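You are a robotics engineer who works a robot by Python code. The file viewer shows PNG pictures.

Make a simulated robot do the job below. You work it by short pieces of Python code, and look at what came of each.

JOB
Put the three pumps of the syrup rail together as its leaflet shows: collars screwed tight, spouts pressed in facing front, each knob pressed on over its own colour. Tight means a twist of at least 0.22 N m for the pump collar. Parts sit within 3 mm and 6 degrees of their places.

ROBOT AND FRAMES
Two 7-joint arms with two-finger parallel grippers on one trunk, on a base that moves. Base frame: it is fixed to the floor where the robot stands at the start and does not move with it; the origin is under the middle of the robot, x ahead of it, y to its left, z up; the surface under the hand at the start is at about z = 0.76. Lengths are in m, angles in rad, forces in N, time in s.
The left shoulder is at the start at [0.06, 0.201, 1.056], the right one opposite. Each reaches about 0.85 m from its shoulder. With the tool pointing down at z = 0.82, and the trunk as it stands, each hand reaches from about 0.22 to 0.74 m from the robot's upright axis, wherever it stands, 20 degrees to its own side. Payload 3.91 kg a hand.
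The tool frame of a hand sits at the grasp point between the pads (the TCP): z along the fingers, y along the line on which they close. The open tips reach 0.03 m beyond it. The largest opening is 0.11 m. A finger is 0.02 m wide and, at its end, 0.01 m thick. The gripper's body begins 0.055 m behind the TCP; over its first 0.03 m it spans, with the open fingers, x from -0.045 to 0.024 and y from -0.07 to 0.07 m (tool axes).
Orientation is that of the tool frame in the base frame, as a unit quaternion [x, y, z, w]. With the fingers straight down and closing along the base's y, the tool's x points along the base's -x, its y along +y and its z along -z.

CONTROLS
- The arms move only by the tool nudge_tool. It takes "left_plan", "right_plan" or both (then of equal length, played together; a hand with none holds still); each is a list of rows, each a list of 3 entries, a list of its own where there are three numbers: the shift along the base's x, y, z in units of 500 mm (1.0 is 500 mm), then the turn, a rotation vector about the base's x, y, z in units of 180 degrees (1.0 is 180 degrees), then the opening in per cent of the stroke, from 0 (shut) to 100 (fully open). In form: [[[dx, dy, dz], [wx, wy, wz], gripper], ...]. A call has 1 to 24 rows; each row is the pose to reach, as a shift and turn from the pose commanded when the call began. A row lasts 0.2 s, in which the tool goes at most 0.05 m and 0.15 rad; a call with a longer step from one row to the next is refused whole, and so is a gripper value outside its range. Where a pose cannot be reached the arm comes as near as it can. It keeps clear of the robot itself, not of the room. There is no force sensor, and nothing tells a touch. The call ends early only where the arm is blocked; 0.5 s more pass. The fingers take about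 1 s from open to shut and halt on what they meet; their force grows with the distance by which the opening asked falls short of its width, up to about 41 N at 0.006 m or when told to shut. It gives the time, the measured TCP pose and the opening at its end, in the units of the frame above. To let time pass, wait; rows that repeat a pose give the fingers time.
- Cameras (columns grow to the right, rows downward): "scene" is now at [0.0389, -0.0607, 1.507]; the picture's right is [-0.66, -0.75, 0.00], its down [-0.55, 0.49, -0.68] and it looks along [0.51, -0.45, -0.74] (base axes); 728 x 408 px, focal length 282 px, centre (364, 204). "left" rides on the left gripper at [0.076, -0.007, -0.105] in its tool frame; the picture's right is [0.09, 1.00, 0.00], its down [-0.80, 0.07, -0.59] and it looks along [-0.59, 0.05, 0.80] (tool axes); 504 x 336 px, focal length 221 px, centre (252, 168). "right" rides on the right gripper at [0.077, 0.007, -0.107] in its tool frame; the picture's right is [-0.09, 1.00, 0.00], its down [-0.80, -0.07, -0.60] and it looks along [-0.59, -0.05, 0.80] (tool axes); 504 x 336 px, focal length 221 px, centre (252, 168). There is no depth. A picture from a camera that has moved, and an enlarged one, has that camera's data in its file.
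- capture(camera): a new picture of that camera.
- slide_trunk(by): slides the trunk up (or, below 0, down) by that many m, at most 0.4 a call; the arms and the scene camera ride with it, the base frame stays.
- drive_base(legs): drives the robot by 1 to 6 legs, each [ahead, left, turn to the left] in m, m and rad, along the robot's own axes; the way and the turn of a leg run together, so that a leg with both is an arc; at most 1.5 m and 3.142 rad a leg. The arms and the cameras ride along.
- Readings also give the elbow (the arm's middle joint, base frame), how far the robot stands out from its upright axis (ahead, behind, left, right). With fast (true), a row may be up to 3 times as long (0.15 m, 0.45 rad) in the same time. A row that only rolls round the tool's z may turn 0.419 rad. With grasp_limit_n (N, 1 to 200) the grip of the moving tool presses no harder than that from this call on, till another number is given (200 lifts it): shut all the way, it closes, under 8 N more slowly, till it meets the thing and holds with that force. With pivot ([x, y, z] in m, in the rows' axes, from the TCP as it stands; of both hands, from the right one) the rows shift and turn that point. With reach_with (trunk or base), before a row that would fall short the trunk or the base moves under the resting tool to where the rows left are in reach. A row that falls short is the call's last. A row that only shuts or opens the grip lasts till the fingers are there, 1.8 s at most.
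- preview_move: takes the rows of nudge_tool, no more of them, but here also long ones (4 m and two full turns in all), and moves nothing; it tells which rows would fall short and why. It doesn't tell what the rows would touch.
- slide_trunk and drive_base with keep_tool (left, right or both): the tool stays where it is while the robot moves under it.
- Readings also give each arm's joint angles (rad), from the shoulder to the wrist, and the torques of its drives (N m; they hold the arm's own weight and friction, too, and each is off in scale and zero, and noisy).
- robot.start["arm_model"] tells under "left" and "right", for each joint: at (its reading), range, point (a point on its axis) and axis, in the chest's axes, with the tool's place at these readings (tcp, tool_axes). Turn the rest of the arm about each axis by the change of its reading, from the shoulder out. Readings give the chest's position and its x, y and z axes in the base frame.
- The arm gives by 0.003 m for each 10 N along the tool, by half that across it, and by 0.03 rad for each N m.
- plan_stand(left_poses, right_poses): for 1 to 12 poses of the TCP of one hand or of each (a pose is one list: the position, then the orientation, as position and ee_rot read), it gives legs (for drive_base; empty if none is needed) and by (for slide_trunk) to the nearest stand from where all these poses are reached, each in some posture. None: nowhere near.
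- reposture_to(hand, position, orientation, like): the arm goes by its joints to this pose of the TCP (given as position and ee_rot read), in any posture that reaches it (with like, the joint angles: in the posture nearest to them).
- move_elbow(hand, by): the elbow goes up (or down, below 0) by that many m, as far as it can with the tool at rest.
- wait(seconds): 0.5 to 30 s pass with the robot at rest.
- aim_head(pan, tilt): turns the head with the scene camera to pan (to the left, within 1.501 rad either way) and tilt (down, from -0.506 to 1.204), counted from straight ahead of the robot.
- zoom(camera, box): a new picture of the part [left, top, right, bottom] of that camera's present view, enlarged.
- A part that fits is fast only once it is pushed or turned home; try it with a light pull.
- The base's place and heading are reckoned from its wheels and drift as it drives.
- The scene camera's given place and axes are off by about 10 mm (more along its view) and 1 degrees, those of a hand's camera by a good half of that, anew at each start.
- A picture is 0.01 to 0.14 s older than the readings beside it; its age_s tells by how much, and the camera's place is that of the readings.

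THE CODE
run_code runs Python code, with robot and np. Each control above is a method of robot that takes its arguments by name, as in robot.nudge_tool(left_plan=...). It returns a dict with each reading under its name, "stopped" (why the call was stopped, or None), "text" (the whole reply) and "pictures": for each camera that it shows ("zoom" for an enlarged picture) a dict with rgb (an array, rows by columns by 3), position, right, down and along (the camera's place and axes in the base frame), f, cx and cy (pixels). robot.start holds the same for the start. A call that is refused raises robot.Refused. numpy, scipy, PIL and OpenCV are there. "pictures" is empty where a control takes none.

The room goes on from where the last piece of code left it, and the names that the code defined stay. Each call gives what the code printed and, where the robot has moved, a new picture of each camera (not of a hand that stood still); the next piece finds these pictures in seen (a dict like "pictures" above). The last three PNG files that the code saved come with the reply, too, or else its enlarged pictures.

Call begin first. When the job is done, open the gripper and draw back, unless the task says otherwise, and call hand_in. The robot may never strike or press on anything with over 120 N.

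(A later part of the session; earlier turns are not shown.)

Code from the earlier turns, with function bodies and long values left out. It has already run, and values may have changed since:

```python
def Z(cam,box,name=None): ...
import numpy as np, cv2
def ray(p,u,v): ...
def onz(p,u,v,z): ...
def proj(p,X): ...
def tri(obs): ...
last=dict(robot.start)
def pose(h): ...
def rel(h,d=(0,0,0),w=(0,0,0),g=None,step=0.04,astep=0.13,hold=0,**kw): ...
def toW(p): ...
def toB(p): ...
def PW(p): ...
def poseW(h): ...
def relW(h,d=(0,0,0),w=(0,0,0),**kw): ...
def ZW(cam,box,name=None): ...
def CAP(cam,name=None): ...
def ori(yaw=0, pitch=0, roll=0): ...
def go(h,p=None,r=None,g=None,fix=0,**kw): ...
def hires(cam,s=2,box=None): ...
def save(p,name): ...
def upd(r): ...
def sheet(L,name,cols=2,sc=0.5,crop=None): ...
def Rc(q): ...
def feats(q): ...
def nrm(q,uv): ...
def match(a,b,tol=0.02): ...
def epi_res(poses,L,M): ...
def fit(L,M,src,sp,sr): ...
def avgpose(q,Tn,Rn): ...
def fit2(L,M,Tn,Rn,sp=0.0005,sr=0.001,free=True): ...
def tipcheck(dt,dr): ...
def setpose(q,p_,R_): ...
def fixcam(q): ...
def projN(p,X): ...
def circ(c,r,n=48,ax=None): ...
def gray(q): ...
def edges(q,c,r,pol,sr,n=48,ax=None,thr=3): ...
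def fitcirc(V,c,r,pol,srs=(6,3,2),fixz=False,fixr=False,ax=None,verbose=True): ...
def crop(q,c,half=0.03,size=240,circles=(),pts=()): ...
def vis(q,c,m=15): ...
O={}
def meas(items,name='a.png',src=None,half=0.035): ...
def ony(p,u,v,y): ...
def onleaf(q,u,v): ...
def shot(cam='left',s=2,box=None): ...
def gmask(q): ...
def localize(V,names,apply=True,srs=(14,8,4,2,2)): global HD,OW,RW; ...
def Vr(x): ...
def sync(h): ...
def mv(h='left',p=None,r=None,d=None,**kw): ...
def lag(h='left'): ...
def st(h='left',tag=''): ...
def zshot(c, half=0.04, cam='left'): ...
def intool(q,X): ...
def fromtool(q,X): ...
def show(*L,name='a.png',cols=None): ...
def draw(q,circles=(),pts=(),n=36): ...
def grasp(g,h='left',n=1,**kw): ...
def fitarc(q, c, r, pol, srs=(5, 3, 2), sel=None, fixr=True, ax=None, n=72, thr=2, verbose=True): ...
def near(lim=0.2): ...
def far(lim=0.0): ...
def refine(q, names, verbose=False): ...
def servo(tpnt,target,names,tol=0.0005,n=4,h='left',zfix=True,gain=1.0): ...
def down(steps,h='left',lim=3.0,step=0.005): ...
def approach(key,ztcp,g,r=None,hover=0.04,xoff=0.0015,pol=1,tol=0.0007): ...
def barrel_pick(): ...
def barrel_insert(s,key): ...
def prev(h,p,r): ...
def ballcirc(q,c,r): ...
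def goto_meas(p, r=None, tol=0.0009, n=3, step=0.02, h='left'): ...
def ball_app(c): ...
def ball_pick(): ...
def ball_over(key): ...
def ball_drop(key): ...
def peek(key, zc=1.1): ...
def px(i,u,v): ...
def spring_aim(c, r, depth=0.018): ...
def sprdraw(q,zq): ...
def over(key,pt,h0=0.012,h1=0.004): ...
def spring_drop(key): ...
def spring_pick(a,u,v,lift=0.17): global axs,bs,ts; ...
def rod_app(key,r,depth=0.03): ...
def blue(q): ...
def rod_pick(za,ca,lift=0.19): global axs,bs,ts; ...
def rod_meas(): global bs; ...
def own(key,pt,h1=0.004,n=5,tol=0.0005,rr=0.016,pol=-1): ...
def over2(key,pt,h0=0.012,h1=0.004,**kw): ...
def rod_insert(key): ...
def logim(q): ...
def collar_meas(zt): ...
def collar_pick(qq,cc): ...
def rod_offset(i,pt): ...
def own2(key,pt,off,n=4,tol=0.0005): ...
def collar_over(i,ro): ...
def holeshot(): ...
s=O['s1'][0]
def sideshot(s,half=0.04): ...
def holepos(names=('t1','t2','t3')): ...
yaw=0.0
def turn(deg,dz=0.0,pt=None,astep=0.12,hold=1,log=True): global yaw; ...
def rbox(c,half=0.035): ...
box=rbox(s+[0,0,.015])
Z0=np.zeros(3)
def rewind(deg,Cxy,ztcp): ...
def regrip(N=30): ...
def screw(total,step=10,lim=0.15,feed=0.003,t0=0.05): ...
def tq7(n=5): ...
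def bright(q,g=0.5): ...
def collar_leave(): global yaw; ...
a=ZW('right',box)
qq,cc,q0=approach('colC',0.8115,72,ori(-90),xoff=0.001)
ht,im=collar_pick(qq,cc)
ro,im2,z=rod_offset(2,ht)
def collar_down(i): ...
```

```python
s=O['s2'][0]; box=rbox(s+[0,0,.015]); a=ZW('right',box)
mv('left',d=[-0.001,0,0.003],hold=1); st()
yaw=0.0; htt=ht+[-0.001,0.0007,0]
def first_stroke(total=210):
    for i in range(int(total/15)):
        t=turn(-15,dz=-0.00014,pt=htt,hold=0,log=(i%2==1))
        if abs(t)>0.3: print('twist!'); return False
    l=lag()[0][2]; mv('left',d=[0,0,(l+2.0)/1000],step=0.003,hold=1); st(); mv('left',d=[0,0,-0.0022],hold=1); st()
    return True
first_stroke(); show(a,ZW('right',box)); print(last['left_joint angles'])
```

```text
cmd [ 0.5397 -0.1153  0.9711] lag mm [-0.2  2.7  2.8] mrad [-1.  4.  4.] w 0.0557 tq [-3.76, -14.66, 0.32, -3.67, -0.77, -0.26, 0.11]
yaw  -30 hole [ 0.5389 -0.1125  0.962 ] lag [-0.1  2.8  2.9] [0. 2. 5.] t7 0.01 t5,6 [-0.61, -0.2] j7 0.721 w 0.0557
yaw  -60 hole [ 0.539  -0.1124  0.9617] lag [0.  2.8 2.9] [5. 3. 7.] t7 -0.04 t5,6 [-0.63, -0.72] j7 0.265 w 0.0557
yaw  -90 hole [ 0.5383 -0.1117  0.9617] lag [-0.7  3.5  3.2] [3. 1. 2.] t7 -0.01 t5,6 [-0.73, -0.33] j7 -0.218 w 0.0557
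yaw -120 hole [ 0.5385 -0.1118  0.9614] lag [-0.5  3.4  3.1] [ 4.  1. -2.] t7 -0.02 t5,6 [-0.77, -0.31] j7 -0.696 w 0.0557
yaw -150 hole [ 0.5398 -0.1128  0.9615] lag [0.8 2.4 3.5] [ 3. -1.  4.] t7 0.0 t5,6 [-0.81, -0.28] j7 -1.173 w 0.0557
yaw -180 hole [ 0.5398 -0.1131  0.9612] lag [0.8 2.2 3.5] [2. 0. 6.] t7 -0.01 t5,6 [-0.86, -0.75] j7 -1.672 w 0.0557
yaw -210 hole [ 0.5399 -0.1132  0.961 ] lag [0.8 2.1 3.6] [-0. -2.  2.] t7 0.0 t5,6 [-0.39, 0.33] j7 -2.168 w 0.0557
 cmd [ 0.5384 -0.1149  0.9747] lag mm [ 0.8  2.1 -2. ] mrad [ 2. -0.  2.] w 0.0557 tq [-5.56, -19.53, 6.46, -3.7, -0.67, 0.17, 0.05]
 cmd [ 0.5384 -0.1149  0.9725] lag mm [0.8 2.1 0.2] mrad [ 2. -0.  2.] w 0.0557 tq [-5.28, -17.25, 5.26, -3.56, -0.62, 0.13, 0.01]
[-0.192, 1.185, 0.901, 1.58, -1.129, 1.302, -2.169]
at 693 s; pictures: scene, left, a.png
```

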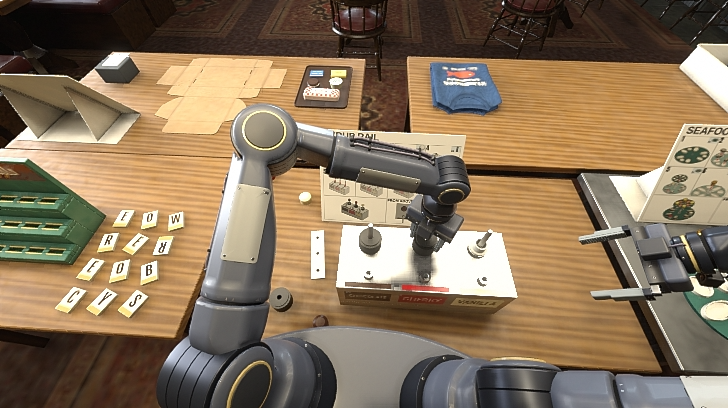

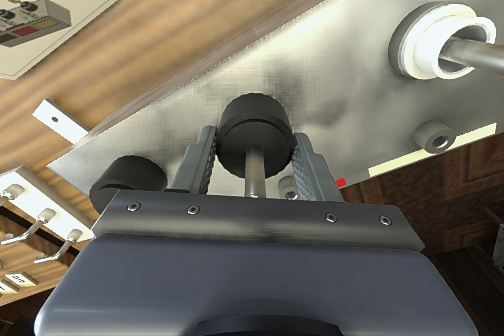

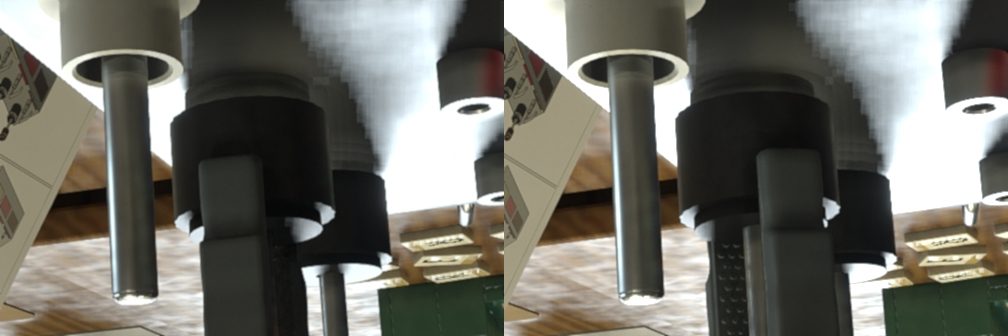

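```python
C2=np.array([0.5392,-0.1127])
def strokes(Cxy,n):
    for k in range(n):
        zt=poseW('left')[0][2]
        rewind(90-yaw,Cxy,max(zt,0.9625)); regrip(12)
        if screw(300,feed=0.0033): return True
    return False
tight=strokes(C2,2); print(tight); show(ZW('right',box))
```

```text
goto err [0.3 0.6 0.3]
 cmd [ 0.5388 -0.1151  0.9713] lag mm [-0.1  3.1  1.2] mrad [6. 6. 3.] w 0.0575 tq [-3.6, -15.33, -0.13, -5.71, -0.39, -0.28, -0.01]
yaw   60 hole [ 0.5388 -0.112   0.9722] lag [-0.   3.1  1.2] [3. 6. 5.] t7 0.0 t5,6 [-0.44, -0.36] j7 2.068 w 0.0576
yaw   30 hole [ 0.5389 -0.1123  0.972 ] lag [0.1 2.9 1.3] [5. 3. 6.] t7 -0.01 t5,6 [-0.57, -0.23] j7 1.625 w 0.0576
yaw    0 hole [ 0.5392 -0.1131  0.9718] lag [0.4 2.  1.4] [4. 1. 6.] t7 0.03 t5,6 [0.1, -0.26] j7 1.187 w 0.0576
yaw  -30 hole [ 0.5389 -0.1139  0.9716] lag [0.1 1.2 1.4] [4. 2. 1.] t7 0.01 t5,6 [-0.59, -0.1] j7 0.719 w 0.0576
yaw  -60 hole [ 0.5387 -0.114   0.9713] lag [-0.1  1.1  1.4] [0. 0. 2.] t7 -0.01 t5,6 [-0.64, 0.53] j7 0.264 w 0.0576
yaw  -90 hole [ 0.5394 -0.1129  0.971 ] lag [0.6 2.2 1.4] [ 2. -1.  2.] t7 -0.01 t5,6 [-0.23, 0.07] j7 -0.204 w 0.0576
yaw -120 hole [ 0.5392 -0.1129  0.9708] lag [0.4 2.2 1.5] [ 3. -0.  9.] t7 -0.01 t5,6 [-0.33, -0.02] j7 -0.681 w 0.0576
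yaw -150 hole [ 0.5392 -0.1126  0.9705] lag [0.4 2.5 1.4] [-2.  4. -0.] t7 -0.01 t5,6 [-0.64, 0.58] j7 -1.18 w 0.0576
yaw -180 hole [ 0.5393 -0.1125  0.9705] lag [0.5 2.6 1.7] [1. 2. 4.] t7 -0.04 t5,6 [-0.74, 0.38] j7 -1.669 w 0.0576
yaw -210 hole [ 0.5396 -0.1125  0.9702] lag [0.8 2.6 1.7] [4. 6. 5.] t7 0.0 t5,6 [-0.68, 0.06] j7 -2.168 w 0.0574
 goto err [-0.5 -1.   0.1]
 cmd [ 0.538  -0.1165  0.9685] lag mm [1.6 2.4 0.6] mrad [ 5.  4. -0.] w 0.0543 tq [-4.61, -13.94, 0.79, -3.65, 0.05, 0.0, 0.06]
yaw   60 hole [ 0.539  -0.1139  0.9689] lag [1.  2.6 0.6] [4. 1. 7.] t7 0.0 t5,6 [-0.14, 0.01] j7 2.077 w 0.0542
yaw   30 hole [ 0.539  -0.1136  0.9681] lag [1.  2.9 0.1] [ 5. -2.  4.] t7 0.0 t5,6 [-0.61, -0.57] j7 1.642 w 0.0542
yaw    0 hole [ 0.5386 -0.113   0.968 ] lag [0.6 3.5 0.3] [4. 1. 4.] t7 0.0 t5,6 [-0.61, -0.78] j7 1.187 w 0.054
yaw  -30 hole [ 0.5382 -0.1129  0.9681] lag [0.2 3.7 0.7] [4. 2. 7.] t7 -0.04 t5,6 [-0.15, -0.92] j7 0.74 w 0.0537
yaw  -60 hole [ 0.5386 -0.1131  0.9678] lag [0.6 3.4 0.6] [5. 3. 1.] t7 0.03 t5,6 [-0.1, -1.43] j7 0.276 w 0.0529
yaw  -90 hole [ 0.54   -0.1123  0.9676] lag [2.  4.2 0.7] [ 2. -1.  2.] t7 -0.02 t5,6 [-0.19, -0.77] j7 -0.202 w 0.0529
yaw -120 hole [ 0.54   -0.1124  0.9674] lag [2.  4.1 0.8] [ 1. -4.  7.] t7 -0.04 t5,6 [0.19, -0.63] j7 -0.672 w 0.0533
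yaw -150 hole [ 0.54   -0.1124  0.9672] lag [2.  4.1 0.9] [ 2. -4.  8.] t7 0.0 t5,6 [0.43, -0.02] j7 -1.157 w 0.0533
yaw -180 hole [ 0.5392 -0.1119  0.9679] lag [1.2 4.6 1.8] [0. 0. 1.] t7 -0.01 t5,6 [0.37, -0.06] j7 -1.663 w 0.0533
yaw -210 hole [ 0.5392 -0.112   0.9677] lag [1.2 4.5 1.9] [0. 0. 2.] t7 0.0 t5,6 [0.01, -0.02] j7 -2.164 w 0.0533
False
at 760 s; pictures: scene, left, a.png
```

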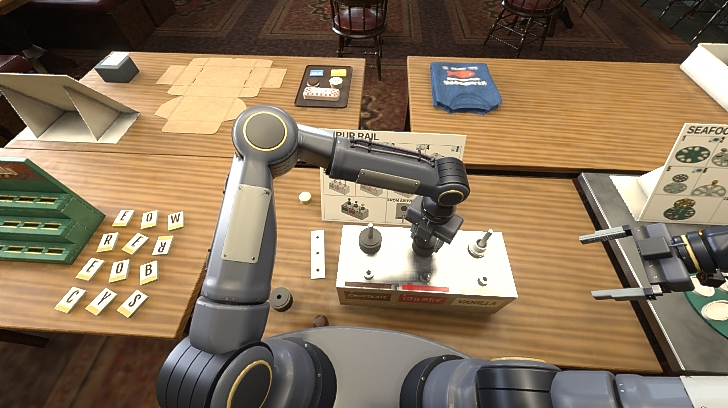

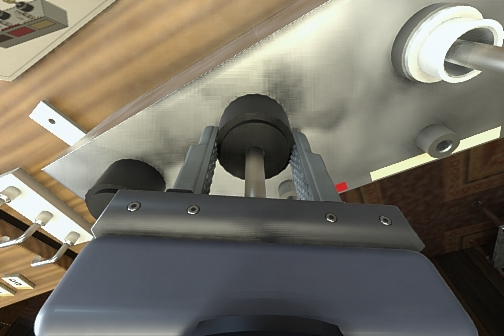

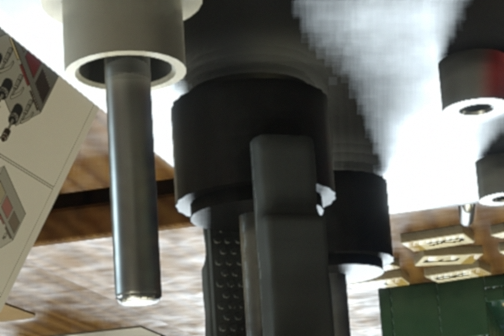

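```python
tight=strokes(C2,2); print(tight)
def snug(target=0.43):
    grasp(0,grasp_limit_n=22)
    for i in range(14):
        if last['left_joint angles'][6]<-2.75: print('wrist at end'); return False
        turn(-2,pt=Z0,log=False,hold=0); t=last['left_joint torques'][6]; print(yaw,t,np.round(lag()[1]),last['left_grip_width'])
        if t<-target: return True
    return False
if tight: print(snug())
show(ZW('right',box))
```

```text
goto err [-0.6 -0.5 -1.2]
 cmd [ 0.5387 -0.1162  0.9672] lag mm [0.3 2.8 0.1] mrad [3. 5. 2.] w 0.0572 tq [-3.74, -15.35, -0.11, -5.4, -0.36, -0.2, -0.03]
yaw   60 hole [ 0.5388 -0.1134  0.967 ] lag [0.1 2.7 0.1] [4. 1. 3.] t7 0.12 t5,6 [0.07, -0.77] j7 2.077 w 0.0569
yaw   30 hole [ 0.5381 -0.1125  0.9683] lag [-0.6  3.7  1.7] [ 4. -3.  8.] t7 -0.01 t5,6 [-0.28, -0.23] j7 1.653 w 0.0567
yaw    0 hole [ 0.5381 -0.1123  0.968 ] lag [-0.5  3.9  1.7] [3. 3. 6.] t7 -0.01 t5,6 [-0.54, -0.21] j7 1.192 w 0.0568
yaw  -30 hole [ 0.5381 -0.1123  0.9678] lag [-0.5  3.9  1.7] [ 4. -0.  7.] t7 -0.02 t5,6 [-0.17, -0.09] j7 0.745 w 0.057
yaw  -60 hole [ 0.5391 -0.1126  0.9681] lag [0.4 3.5 2.3] [ 2. -1.  4.] t7 -0.02 t5,6 [-0.54, -0.35] j7 0.279 w 0.057
yaw  -90 hole [ 0.5391 -0.1128  0.9678] lag [0.5 3.4 2.3] [ 4. -0.  2.] t7 -0.01 t5,6 [-0.25, -0.74] j7 -0.202 w 0.057
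yaw -120 hole [ 0.539  -0.1128  0.9662] lag [0.4 3.4 1. ] [ 1. -1.  5.] t7 -0.03 t5,6 [-0.72, -0.58] j7 -0.677 w 0.057
yaw -150 hole [ 0.5389 -0.1128  0.966 ] lag [0.3 3.4 1. ] [ 2. -4.  4.] t7 0.0 t5,6 [-0.23, -0.62] j7 -1.161 w 0.057
yaw -180 hole [ 0.5392 -0.1128  0.966 ] lag [0.6 3.4 1.3] [ 2. -1.  4.] t7 -0.01 t5,6 [-0.27, -0.65] j7 -1.655 w 0.057
twist -0.22 at yaw -190.0 (array([0.6702, 3.4524, 1.4073]), array([ 5.6595,  2.8188, 12.1734]))
True
-192.0 -0.23 [ 4.  2. 15.] 0.0565
-194.0 -0.28 [ 6.  5. 12.] 0.0565
-196.0 -0.35 [ 4.  2. 17.] 0.0565
-198.0 -0.35 [ 4.  2. 20.] 0.0565
-200.0 -0.44 [ 2.  4. 22.] 0.0565
True
at 794 s; pictures: scene, left, a.png
```

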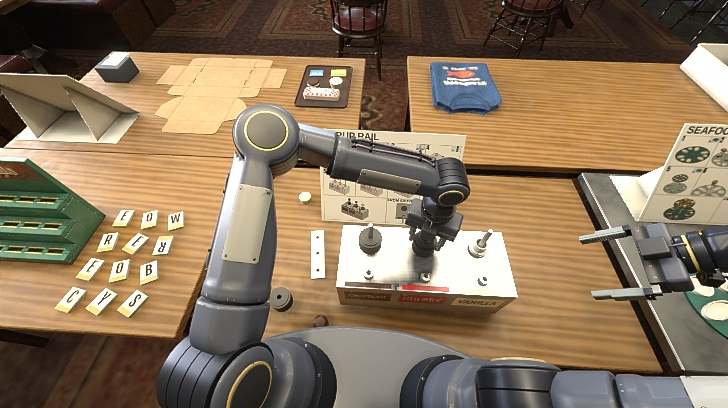

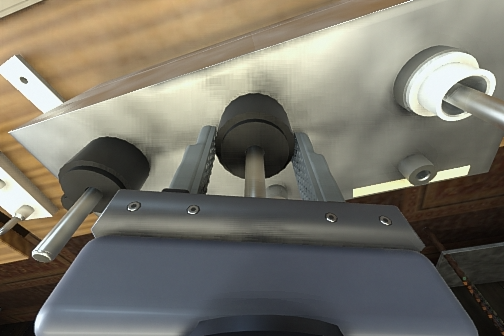

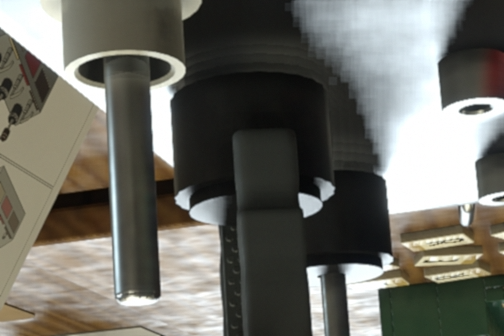

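```python
collar_leave()
mv('left',[0.50,-0.13,1.10],ori(0),hold=1); V=[shot()]
localize(V,['t1','t2','t3','b3'],apply=False,srs=(8,4,2,2))
mv('left',[0.50,0.22,1.08],ori(-45)); mv('left',[0.44,0.253,1.0],ori(-90))
prev('left',[0.408,0.253,0.811],ori(-90)); print(last['left_joint angles'])
```

```text
loc shift mm [-0.3428 -0.8675  1.1818] rot 0.0005 med 0.22 4
[0.408, 0.253, 0.811] every row is in reach
[0.316, 0.094, 0.234, 2.339, -0.553, 0.761, -1.239]
at 805 s; pictures: scene, left, loc.png
```

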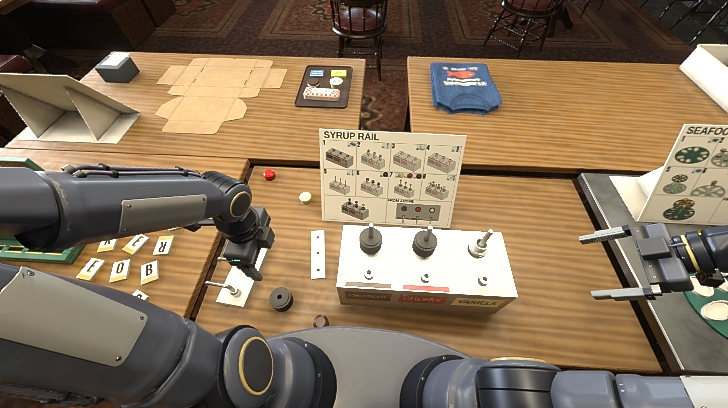

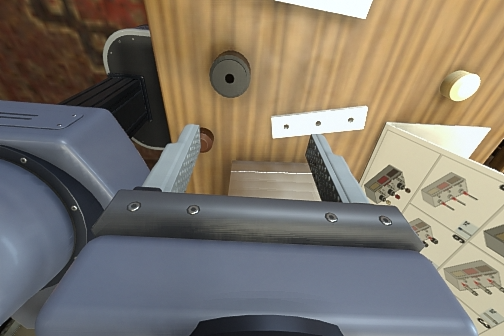

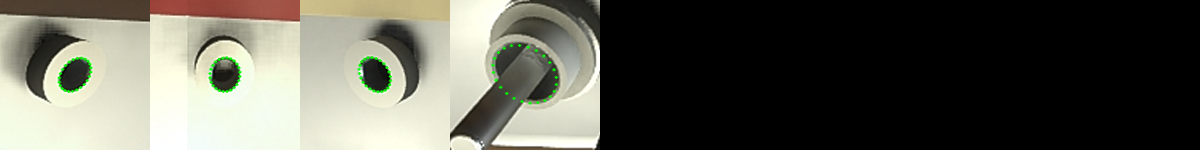

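```python
mv('left',[0.408,0.253,0.90]); print(toW(last['left_elbow']))
qq,cc,q0=approach('colA',0.8115,72,ori(-90),xoff=0.001); st(); print(toW(last['left_elbow']))
show(q0,draw(qq,[cc]))
```

```text
[0.3396 0.3412 1.3976]
c [0.4079 0.254  0.8002] d 12.6 mm med 0.39 n [21]
 err [ 1.8 -4.2  0.8]
c [0.4077 0.254  0.8002] d 12.6 mm med 0.34 n [23]
 err [-2.5  1.6 -1.4]
c [0.4084 0.2539 0.8002] d 12.6 mm med 0.34 n [22]
 err [-0.4 -0.4  0.3]
 cmd [0.4084 0.2497 0.8109] lag mm [0.7 3.7 0.9] mrad [0. 4. 9.] w 0.0794 tq [-3.9, -11.66, 1.01, 2.01, -0.16, 0.03, 0.05]
[0.4285 0.3751 1.3033]
at 809 s; pictures: scene, left, a.png
```

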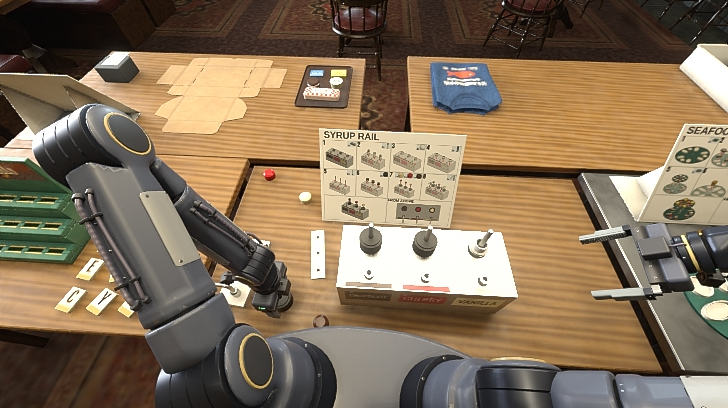

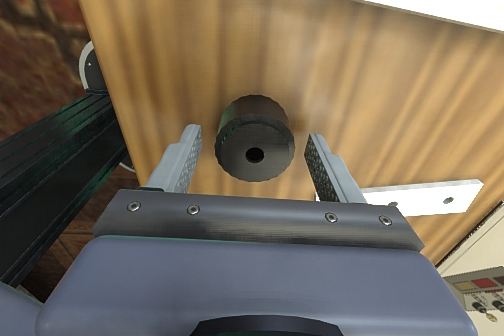

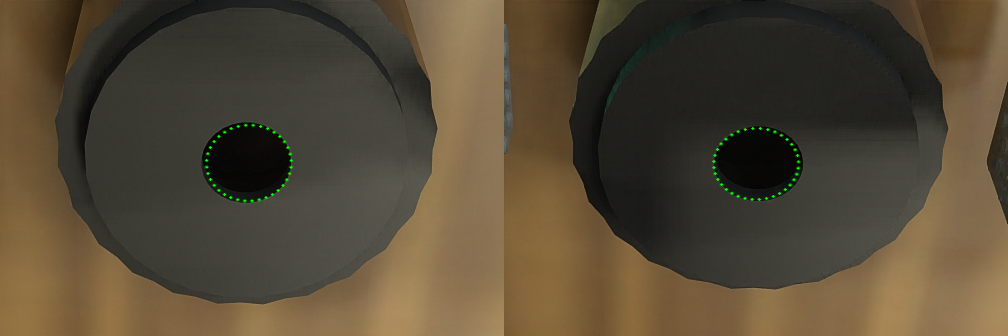

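```python
ht,im=collar_pick(qq,cc)
mv('left',[0.48,0.22,1.10],ori(-45)); mv('left',[0.52,0.0,1.13],ori(0))
def rod_offset(i,pt,zt=1.13,dx=-0.025):
    c=O['b%d'%i][0]
    mv('left',np.r_[c[:2]+[0.022,-0.002],zt],hold=1)
    z=zshot(np.r_[c[:2],0.985],0.035)
    b=fitarc(z,c,0.016,-1,(9,5,3),near(0.25)); t=fitarc(z,np.r_[b[0][:2],1.0085],0.0046,-1,(9,5,3),fixr=False)
    print('rod minus barrel mm',(t[0]-b[0])[:2]*1000)
    return t[0]-b[0],draw(z,[b,t]),z
ro,im2,z=rod_offset(3,ht); show(im,im2,name='b.png')
assert np.linalg.norm(ro[:2])<0.003
mv('left',np.r_[O['b3'][0][:2],1.10])
show(*collar_over(3,ro),cols=2)
```

```text
cmd [0.4084 0.2497 0.8109] lag mm [-0.5  4.4  1.7] mrad [-2.  1.  6.] w 0.057 tq [-3.92, -11.12, 0.38, 1.74, -0.04, 0.09, 0.05]
  arc c [0.4095 0.2541 0.9385] d 13.2 med 0.04 n 51
  arc c [0.4097 0.2539 0.9385] d 48.1 med 0.28 n 18
[ 0.0007 -0.0006  0.011 ] [ 0.0005 -0.0005  0.011 ]
  arc c [ 0.5441 -0.2495  0.9462] d 32.0 med 0.19 n 29
  arc c [ 0.5434 -0.249   1.0085] d 9.2 med 0.54 n 61
rod minus barrel mm [-0.675   0.5377]
 own err [ 0.2 -0.2 -5.8] rim vs map [0.3 0.1 0. ]
 cmd [ 0.5433 -0.2512  1.0341] lag mm [0.1 2.8 0.1] mrad [ 2. -1.  1.] w 0.057 tq [-4.87, -18.89, 2.0, -5.01, -0.1, -0.06, 0.07]
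hole [ 0.5426 -0.2493  1.0235]
at 826 s; pictures: scene, left, b.png, a.png
```

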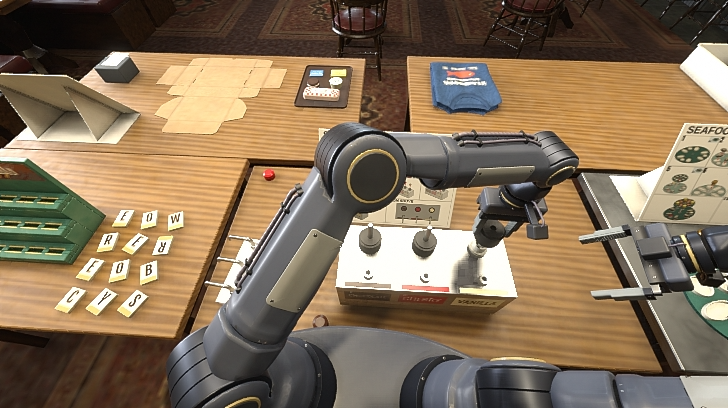

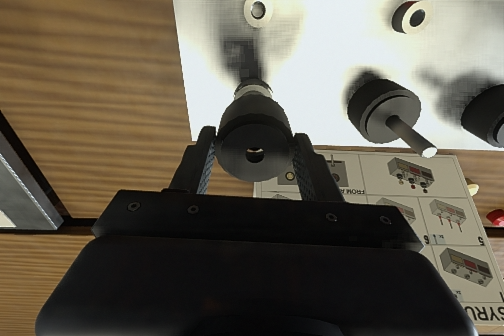

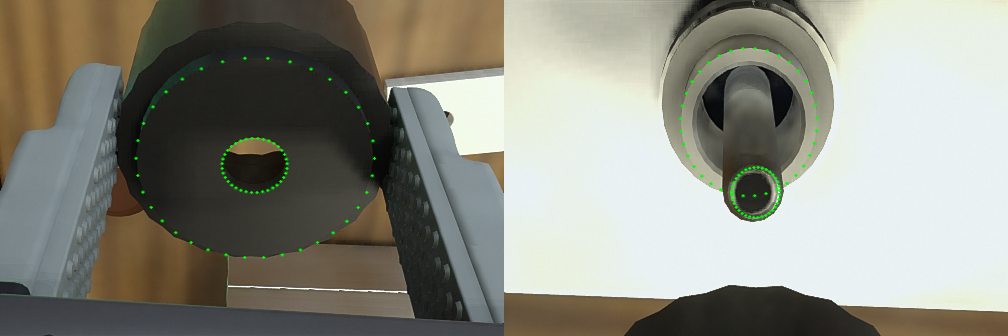

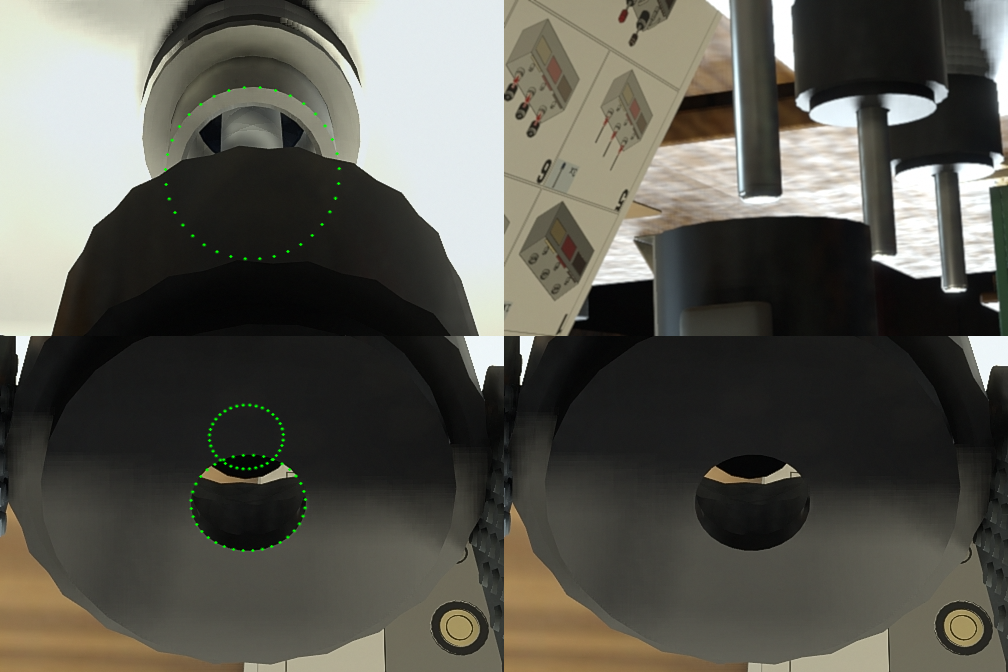

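```python
down([0.0075]); save(holeshot(),'b.png')
collar_down(3)
```

```text
cmd [ 0.5433 -0.2512  1.0266] lag mm [3.1 0.8 0.6] mrad [ 2. -1.  1.] w 0.057 tq [-5.22, -19.77, 2.08, -4.69, -0.11, -0.1, 0.07]
hole [ 0.5453 -0.251   1.0161]
 cmd [ 0.5433 -0.2512  1.0226] lag mm [ 0.7  2.  -0.5] mrad [ 3. -3.  1.] w 0.057 tq [-5.19, -19.7, 2.14, -4.67, -0.15, -0.1, 0.08]
 cmd [ 0.5433 -0.2512  1.0196] lag mm [ 1.3  2.6 -0.7] mrad [ 2. -1.  1.] w 0.057 tq [-4.96, -18.98, 2.15, -4.68, -0.13, -0.08, 0.07]
 cmd [ 0.5433 -0.2512  1.0166] lag mm [0.7 2.8 0.6] mrad [ 2. -1.  1.] w 0.057 tq [-5.31, -18.87, 2.24, -5.07, -0.1, 0.0, 0.02]
hole [ 0.5427 -0.2489  1.006 ]
 cmd [ 0.5433 -0.2512  1.0016] lag mm [-0.5  2.5 -0.4] mrad [ 3. -3.  1.] w 0.057 tq [-4.95, -19.23, 2.3, -4.4, -0.11, -0.09, 0.09]
 cmd [ 0.5433 -0.2512  0.9866] lag mm [1.4 2.5 1. ] mrad [ 2. -1.  1.] w 0.057 tq [-4.71, -19.78, 2.25, -4.46, -0.12, -0.09, 0.05]
 cmd [ 0.5433 -0.2512  0.9786] lag mm [ 1.3  2.4 -1.1] mrad [ 2. -1.  1.] w 0.057 tq [-5.0, -20.14, 2.34, -4.75, -0.11, -0.08, 0.05]
[0.6 0.5 0. ] 0.9670193699286646
[-0.6  0.4  0. ] 0.9680694331674524
[1.2 0.7 0. ] 0.9677707714433706
 cmd [ 0.5443 -0.2499  0.9786] lag mm [0.2 4.1 1.9] mrad [ 2. -1.  1.] w 0.057 tq [-4.56, -19.78, 2.15, -4.47, -0.11, 0.03, 0.01]
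 cmd [ 0.5443 -0.2499  0.9756] lag mm [ 1.6  3.4 -0.1] mrad [ 2. -1.  1.] w 0.057 tq [-4.98, -19.53, 2.1, -4.48, -0.18, -0.09, 0.09]
 cmd [ 0.5443 -0.2499  0.9736] lag mm [ 0.9  1.8 -0.5] mrad [ 0. -2.  1.] w 0.0571 tq [-4.17, -19.3, 2.41, -4.87, -0.14, 0.06, 0.05]
 cmd [ 0.5443 -0.2499  0.9716] lag mm [0.9 1.8 1.5] mrad [ 0. -2.  1.] w 0.0571 tq [-4.3, -18.1, 1.43, -3.81, -0.18, 0.53, 0.04]
 cmd [ 0.5443 -0.2499  0.9696] lag mm [0.9 1.8 3.5] mrad [ 0. -2.  1.] w 0.0571 tq [-3.08, -16.05, 0.51, -3.68, -0.46, 0.22, -0.01]
 cmd [ 0.5443 -0.2499  0.9676] lag mm [0.9 1.8 5.5] mrad [ 0. -2.  1.] w 0.0571 tq [-3.25, -12.8, 0.16, -1.95, -0.25, -0.08, 0.05]
resistance
[ 0.5443 -0.2476  0.962 ]
at 836 s; pictures: scene, left, b.png, a.png
```

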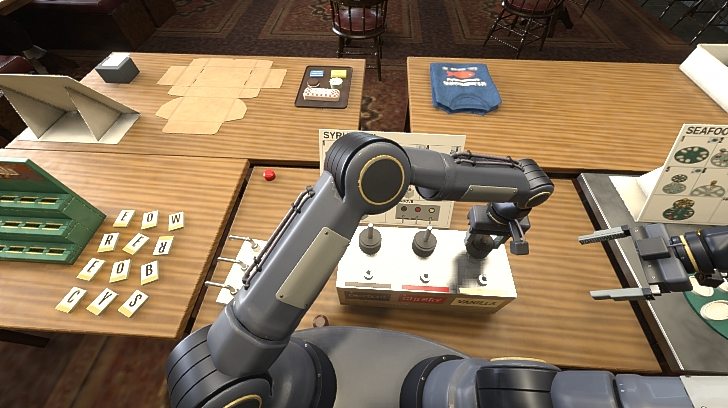

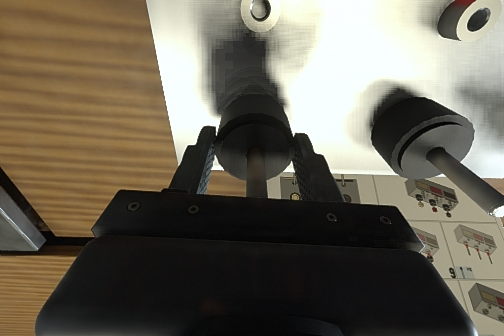

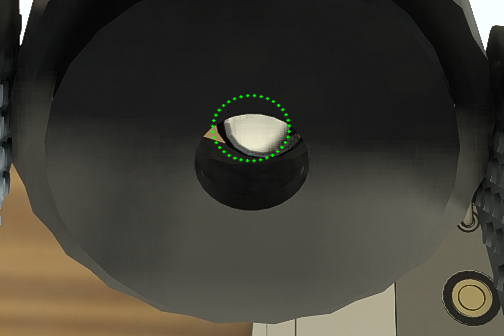

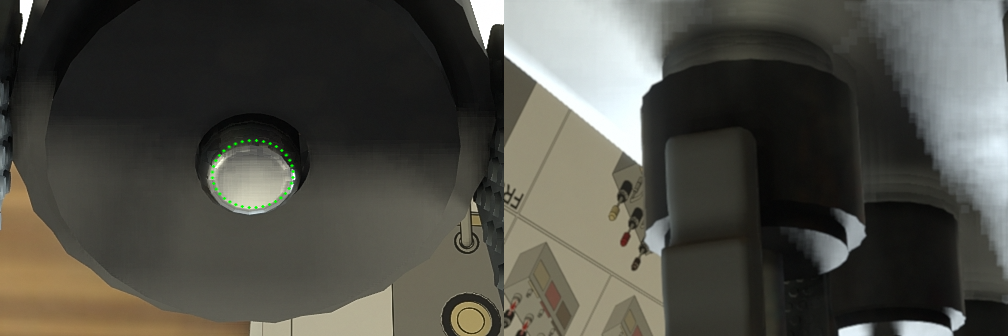

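```python
s=O['s3'][0]; box=rbox(s+[0,0,.015]); a=ZW('right',box)
mv('left',d=[0,0,0.003],hold=1); st()
yaw=0.0; htt=ht+[-0.001,0.0007,0]
first_stroke(); show(a,ZW('right',box)); print(last['left_joint angles'],toW(last['left_elbow']))
```

```text
cmd [ 0.5443 -0.2499  0.9706] lag mm [0.9 1.8 2.5] mrad [ 0. -2.  1.] w 0.0571 tq [-3.15, -16.77, 0.24, -3.45, -0.56, -0.12, 0.08]
yaw  -30 hole [ 0.5456 -0.2481  0.9618] lag [1.  1.8 2.5] [-2. -4.  7.] t7 -0.01 t5,6 [-0.62, 0.27] j7 0.737 w 0.0571
yaw  -60 hole [ 0.5456 -0.2481  0.9616] lag [0.9 1.8 2.5] [-3. -3.  4.] t7 0.01 t5,6 [-0.32, -0.01] j7 0.253 w 0.0571
yaw  -90 hole [ 0.5462 -0.2475  0.9613] lag [1.6 2.4 2.5] [-6. -1.  6.] t7 -0.02 t5,6 [-0.23, 0.67] j7 -0.241 w 0.0571
yaw -120 hole [ 0.5462 -0.2475  0.9611] lag [1.6 2.4 2.6] [-4. -1.  7.] t7 -0.02 t5,6 [-0.26, 0.61] j7 -0.735 w 0.0571
yaw -150 hole [ 0.5448 -0.247   0.96  ] lag [0.2 2.9 1.8] [-5.  2.  8.] t7 -0.01 t5,6 [-0.22, 0.71] j7 -1.243 w 0.0571
yaw -180 hole [ 0.5448 -0.247   0.9598] lag [0.2 2.9 1.9] [-5.  3.  6.] t7 -0.01 t5,6 [-0.66, 0.53] j7 -1.749 w 0.0571
yaw -210 hole [ 0.5447 -0.247   0.9595] lag [0.2 2.8 1.8] [0. 4. 1.] t7 -0.01 t5,6 [-0.3, 0.08] j7 -2.258 w 0.0571
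 cmd [ 0.5449 -0.2499  0.9725] lag mm [ 0.2  2.8 -2. ] mrad [0. 4. 1.] w 0.0571 tq [-5.68, -22.55, 4.98, -4.23, -0.5, 0.15, -0.02]
 cmd [ 0.5449 -0.2499  0.9703] lag mm [0.1 2.9 0.2] mrad [0. 4. 1.] w 0.0571 tq [-4.44, -20.42, 3.69, -3.41, -0.49, 0.68, -0.02]
[-0.536, 1.415, 0.86, 1.054, -1.087, 1.407, -2.258] [0.4949 0.0585 1.2254]
at 850 s; pictures: scene, left, a.png
```

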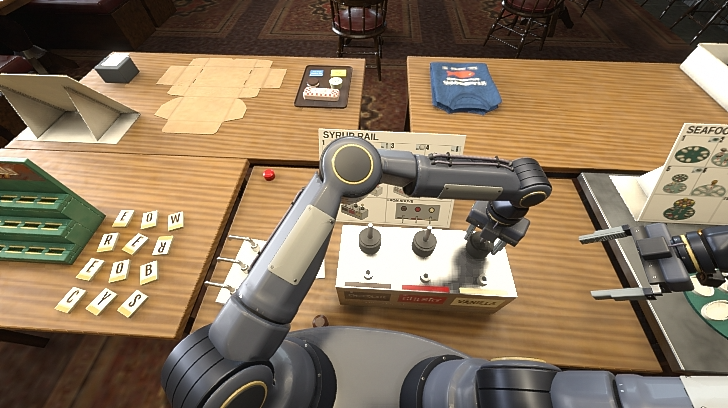

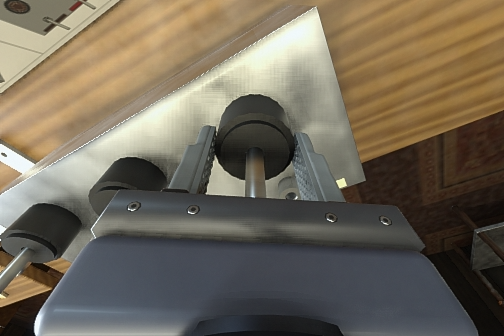

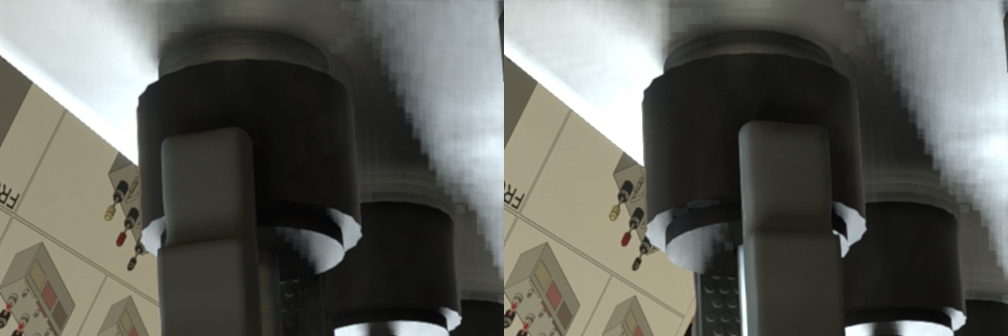

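```python
C3=np.array([0.5452,-0.2475])
tight=strokes(C3,3); print(tight)
if tight: print(snug())
show(ZW('right',box))
```

```text
goto err [ 2.7 -0.8  0.4]
 cmd [ 0.5454 -0.2508  0.9704] lag mm [0.4 2.6 0.8] mrad [2. 3. 2.] w 0.0542 tq [-3.77, -19.84, -0.11, -6.02, -0.51, -0.36, 0.04]
yaw   60 hole [ 0.5455 -0.2479  0.9711] lag [0.1 2.9 0.9] [6. 3. 7.] t7 -0.03 t5,6 [-1.01, -0.31] j7 2.169 w 0.0539
yaw   30 hole [ 0.5457 -0.2477  0.9711] lag [0.3 3.1 1.2] [5. 3. 8.] t7 0.0 t5,6 [-1.09, -0.54] j7 1.688 w 0.0531
yaw    0 hole [ 0.5458 -0.2476  0.9708] lag [0.4 3.2 1.2] [3. 7. 4.] t7 -0.02 t5,6 [-1.09, -0.43] j7 1.218 w 0.0529
yaw  -30 hole [ 0.5468 -0.2477  0.9698] lag [1.5 3.1 0.5] [ 4. -0.  5.] t7 -0.02 t5,6 [-0.82, -0.35] j7 0.733 w 0.0529
yaw  -60 hole [ 0.5468 -0.2477  0.9695] lag [1.5 3.1 0.4] [3. 3. 7.] t7 0.0 t5,6 [-0.85, -0.28] j7 0.246 w 0.0529
yaw  -90 hole [ 0.5454 -0.2478  0.9694] lag [0.1 3.  0.6] [-1.  3.  4.] t7 0.01 t5,6 [-0.8, -0.37] j7 -0.243 w 0.0529
yaw -120 hole [ 0.5453 -0.2479  0.9691] lag [-0.   2.9  0.6] [3. 3. 5.] t7 -0.03 t5,6 [-0.21, -0.3] j7 -0.742 w 0.0529
yaw -150 hole [ 0.5453 -0.2479  0.9689] lag [-0.   2.9  0.7] [3. 4. 6.] t7 -0.03 t5,6 [-0.68, -0.35] j7 -1.244 w 0.0529
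yaw -180 hole [ 0.5446 -0.247   0.968 ] lag [-0.8  3.8  0. ] [1. 2. 4.] t7 -0.03 t5,6 [-0.83, -0.23] j7 -1.745 w 0.0529
yaw -210 hole [ 0.5446 -0.2469  0.9678] lag [-0.7  3.9  0.1] [4. 4. 2.] t7 -0.01 t5,6 [-0.24, 0.05] j7 -2.255 w 0.0529
 goto err [-0.6 -0.   0.3]
 cmd [ 0.5448 -0.2512  0.9684] lag mm [0.8 2.6 0.3] mrad [ 6.  6. -1.] w 0.0572 tq [-4.04, -19.62, 0.12, -5.96, -0.47, -0.33, 0.03]
yaw   60 hole [ 0.5453 -0.2486  0.9683] lag [0.4 2.7 0.1] [ 4. -2.  7.] t7 -0.03 t5,6 [-0.09, -0.07] j7 2.18 w 0.0572
yaw   30 hole [ 0.545  -0.2483  0.9682] lag [0.2 2.9 0.3] [-0.  4.  4.] t7 -0.02 t5,6 [-0.1, -0.3] j7 1.703 w 0.0572
yaw    0 hole [ 0.5459 -0.2477  0.9673] lag [ 1.1  3.6 -0.3] [1. 2. 1.] t7 0.0 t5,6 [-0.27, -0.31] j7 1.223 w 0.0572
yaw  -30 hole [ 0.5461 -0.2475  0.9672] lag [ 1.2  3.7 -0.1] [2. 4. 2.] t7 0.0 t5,6 [-0.66, -0.34] j7 0.735 w 0.0572
yaw  -60 hole [ 0.5462 -0.2474  0.967 ] lag [ 1.4  3.8 -0.1] [5. 3. 9.] t7 -0.03 t5,6 [-0.22, -0.1] j7 0.26 w 0.0569
yaw  -90 hole [ 0.5464 -0.2475  0.9669] lag [1.5 3.8 0.1] [-1.  3.  2.] t7 -0.01 t5,6 [-0.53, -0.85] j7 -0.25 w 0.0568
yaw -120 hole [ 0.5459 -0.2477  0.9671] lag [1.1 3.6 0.6] [-1.  4.  5.] t7 -0.02 t5,6 [-0.38, -1.06] j7 -0.74 w 0.0568
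yaw -150 hole [ 0.5458 -0.2477  0.9667] lag [1.  3.5 0.5] [1. 3. 6.] t7 -0.03 t5,6 [-0.04, -0.41] j7 -1.236 w 0.0568
yaw -180 hole [ 0.5451 -0.2475  0.9658] lag [ 0.2  3.7 -0.2] [ 2. -1.  6.] t7 -0.01 t5,6 [-0.42, -0.61] j7 -1.744 w 0.0568
yaw -210 hole [ 0.5452 -0.2476  0.9655] lag [ 0.4  3.7 -0.2] [4. 2. 2.] t7 0.0 t5,6 [-0.14, -0.15] j7 -2.253 w 0.0568
 goto err [ 0.1  1.7 -0.4]
 cmd [ 0.5453 -0.2502  0.9653] lag mm [0.9 0.7 1.2] mrad [0. 4. 4.] w 0.0569 tq [-4.15, -20.09, -0.47, -5.7, -0.65, -0.55, 0.09]
yaw   60 hole [ 0.5463 -0.2495  0.9662] lag [1.  0.7 1.1] [4. 4. 5.] t7 -0.01 t5,6 [-0.8, 0.19] j7 2.18 w 0.0569
yaw   30 hole [ 0.5464 -0.2495  0.966 ] lag [1.1 0.7 1.2] [3. 4. 2.] t7 -0.02 t5,6 [-0.58, 0.51] j7 1.698 w 0.0569
yaw    0 hole [ 0.5454 -0.2468  0.9656] lag [0.1 3.3 1.1] [5. 3. 4.] t7 0.03 t5,6 [-0.68, -0.19] j7 1.227 w 0.0569
yaw  -30 hole [ 0.5454 -0.247   0.9653] lag [0.1 3.2 1.1] [2. 2. 2.] t7 -0.02 t5,6 [-0.76, 0.27] j7 0.74 w 0.0571
yaw  -60 hole [ 0.546  -0.2471  0.9653] lag [0.7 3.1 1.3] [ 4. -1.  1.] t7 -0.01 t5,6 [-0.76, 0.33] j7 0.257 w 0.0571
yaw  -90 hole [ 0.5458 -0.2471  0.9651] lag [0.5 3.1 1.4] [ 2. -1.  2.] t7 0.01 t5,6 [-0.39, 0.52] j7 -0.239 w 0.0571
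yaw -120 hole [ 0.5456 -0.2477  0.9644] lag [0.3 2.4 1. ] [-0. -3.  3.] t7 -0.02 t5,6 [-0.8, 0.35] j7 -0.73 w 0.0571
yaw -150 hole [ 0.5456 -0.2475  0.9642] lag [0.3 2.7 1.1] [-5.  4.  2.] t7 0.01 t5,6 [-0.35, 0.49] j7 -1.239 w 0.0571
yaw -180 hole [ 0.5457 -0.2474  0.9639] lag [0.4 2.8 1. ] [-3.  5.  4.] t7 0.0 t5,6 [-0.79, 0.34] j7 -1.744 w 0.0571
twist -0.18 at yaw -190.0 (array([0.5557, 2.8904, 1.1297]), array([-2.5391,  3.6798, 12.1734]))
True
-192.0 -0.21 [-2.  2.  7.] 0.0566
-194.0 -0.25 [-2.  4. 16.] 0.0566
-196.0 -0.28 [-3.  6. 15.] 0.0566
-198.0 -0.3 [-2.  6. 11.] 0.0566
-200.0 -0.2 [-4. -0. 18.] 0.0566
-202.0 -0.35 [2. 2. 9.] 0.0559
-204.0 -0.29 [-4.  2. 18.] 0.056
-206.0 0.07 [-2.  4.  9.] 0.055
-208.0 -0.15 [-4.  6. 15.] 0.055
-210.0 0.03 [-4. -2.  5.] 0.0534
-212.0 -0.25 [0. 2. 9.] 0.0533
-214.0 -0.42 [ 0.  2. 15.] 0.0533
-216.0 -0.44 [-2.  4. 20.] 0.0533
True
at 959 s; pictures: scene, left, a.png
```

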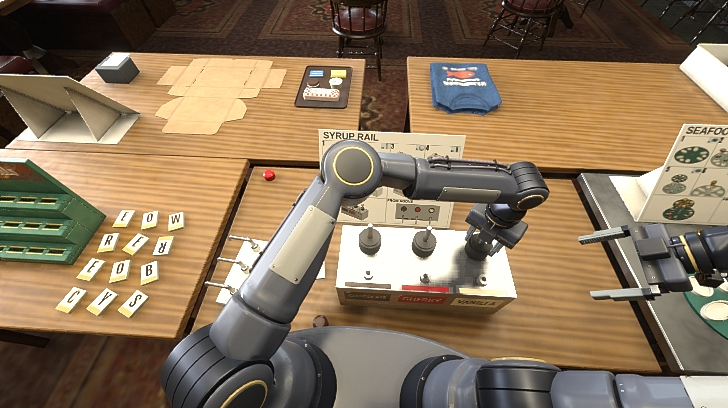

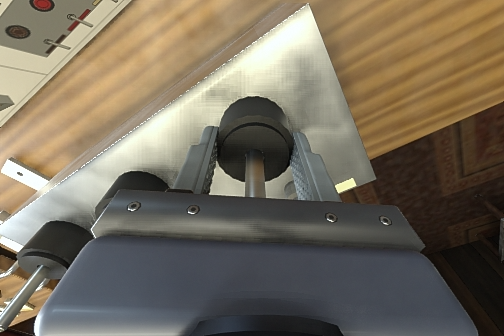

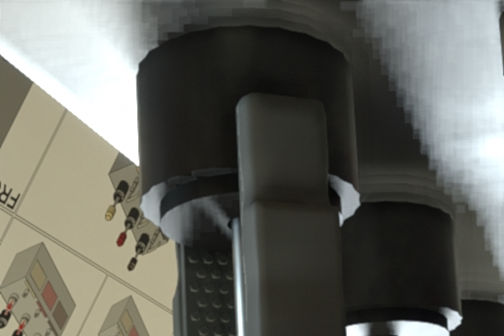

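```python
turn(-1.5,pt=Z0,log=False,hold=0); print(last['left_joint torques'][6],np.round(lag()[1]),last['left_grip_width']); print(tq7(2))
collar_leave()
V=[]
for p_,r_ in (([0.52,-0.18,1.11],ori(0)),([0.58,-0.05,1.13],ori(0)),([0.53,0.05,1.10],ori(-50))):
    mv('left',p_,r_,hold=1); V.append(refine(shot(),['t1','t2','t3']))
for i in (1,2,3):
    c=np.r_[O['s%d'%i][0][:2],1.0085]
    O['r%d'%i]=fitcirc([q for q in V if vis(q,c)],c,0.0047,-1,(6,3,2))
    c=np.r_[O['s%d'%i][0][:2],0.952]
    O['c%d'%i]=fitcirc([logim(q) for q in V if vis(q,c)],c,0.024,0,(5,3,2),fixr=True)
sheet([crop(q,O[k][0],0.04,200,[O[k],O['r'+k[1]]]) for q in V for k in ('c1','c2','c3') if vis(q,O[k][0])],'a.png',8,1)
save(zshot([0.54,-0.12,0.97],0.09,'right'),'b.png')
```

```text
-0.45 [-2.  2. 20.] 0.0533
(np.float64(-0.385), [-0.42, -0.35], np.float64(13.1))
no landmarks
c [0.5321 0.0218 1.0066] d 9.0 mm med 0.34 n [36, 33, 48]
c [0.5328 0.0215 0.9519] d 48.0 mm med 0.26 n [30, 19, 20]
c [ 0.5394 -0.1128  1.0062] d 8.9 mm med 0.38 n [44, 41]
c [ 0.5392 -0.1134  0.955 ] d 48.0 mm med 0.32 n [19, 15]
c [ 1.0695 -2.3717 -1.6591] d 108.2 mm med 0.29 n [45]
c [ 0.5444 -0.2465  0.9554] d 48.0 mm med 0.43 n [23, 30]
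at 972 s; pictures: scene, left, a.png, b.png
```

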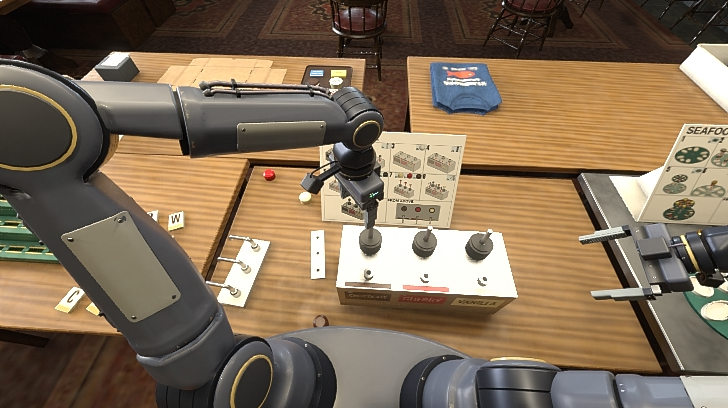

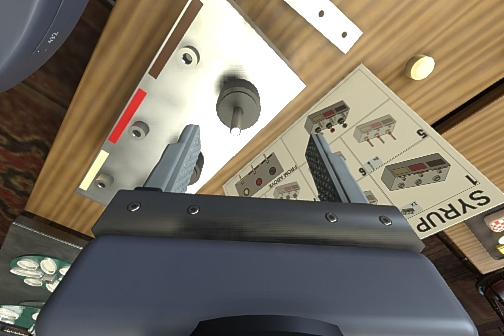

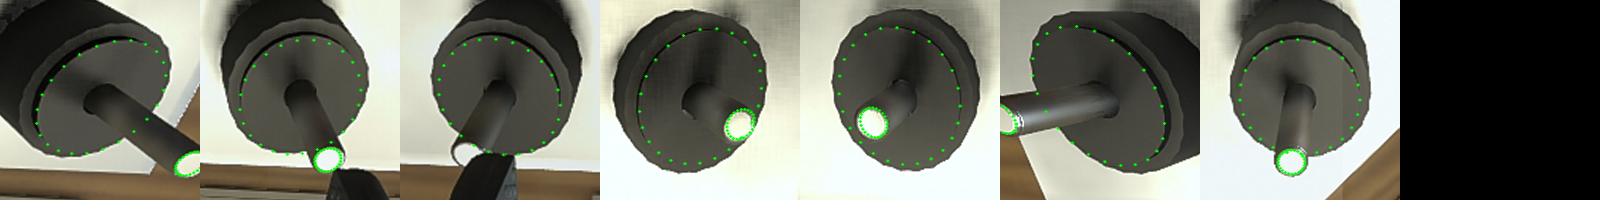

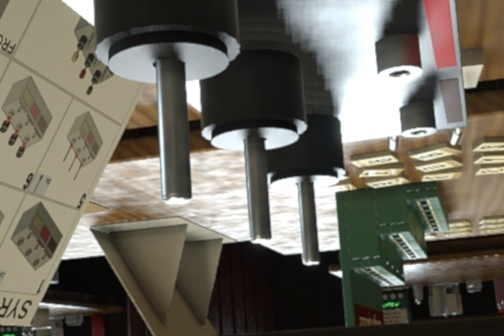

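```python
O['r3']=(np.r_[O['s3'][0][:2],1.0075],0.0046)
mv('left',[0.62,0.25,1.08],ori(-45),g=56); KV=[];KR=[]
cv_=np.array([0.759,0.2652,0.781]); cr_=np.array([0.852,0.4227,0.781])
for p_,r_ in (([0.72,0.33,0.93],ori(0,0)),([0.76,0.30,0.90],ori(-90,0)),([0.78,0.40,0.90],ori(15,15))):
    mv('left',p_,r_,hold=1); KV.append(zshot(cv_,0.035)); KR.append(zshot(cr_,0.035))
O['kV']=fitcirc([q for q in KV if vis(q,cv_)],cv_,0.0195,0,(6,4,2)); O['kR']=fitcirc([q for q in KR if vis(q,cr_)],cr_,0.0195,0,(6,4,2))
show(*[draw(q,[O['kV']]) for q in KV],*[draw(q,[O['kR']]) for q in KR])
for pit in (12,18,24): prev('left',[0.85,0.4227,0.795],ori(18,pit))
```

```text
c [0.7596 0.2653 0.779 ] d 40.2 mm med 0.47 n [33, 48]
c [0.8582 0.4256 0.773 ] d 40.8 mm med 0.46 n [14, 36]
[0.85, 0.4227, 0.795] every row is in reach
[0.85, 0.4227, 0.795] every row is in reach
[0.85, 0.4227, 0.795] every row is in reach
at 983 s; pictures: scene, left, a.png
```

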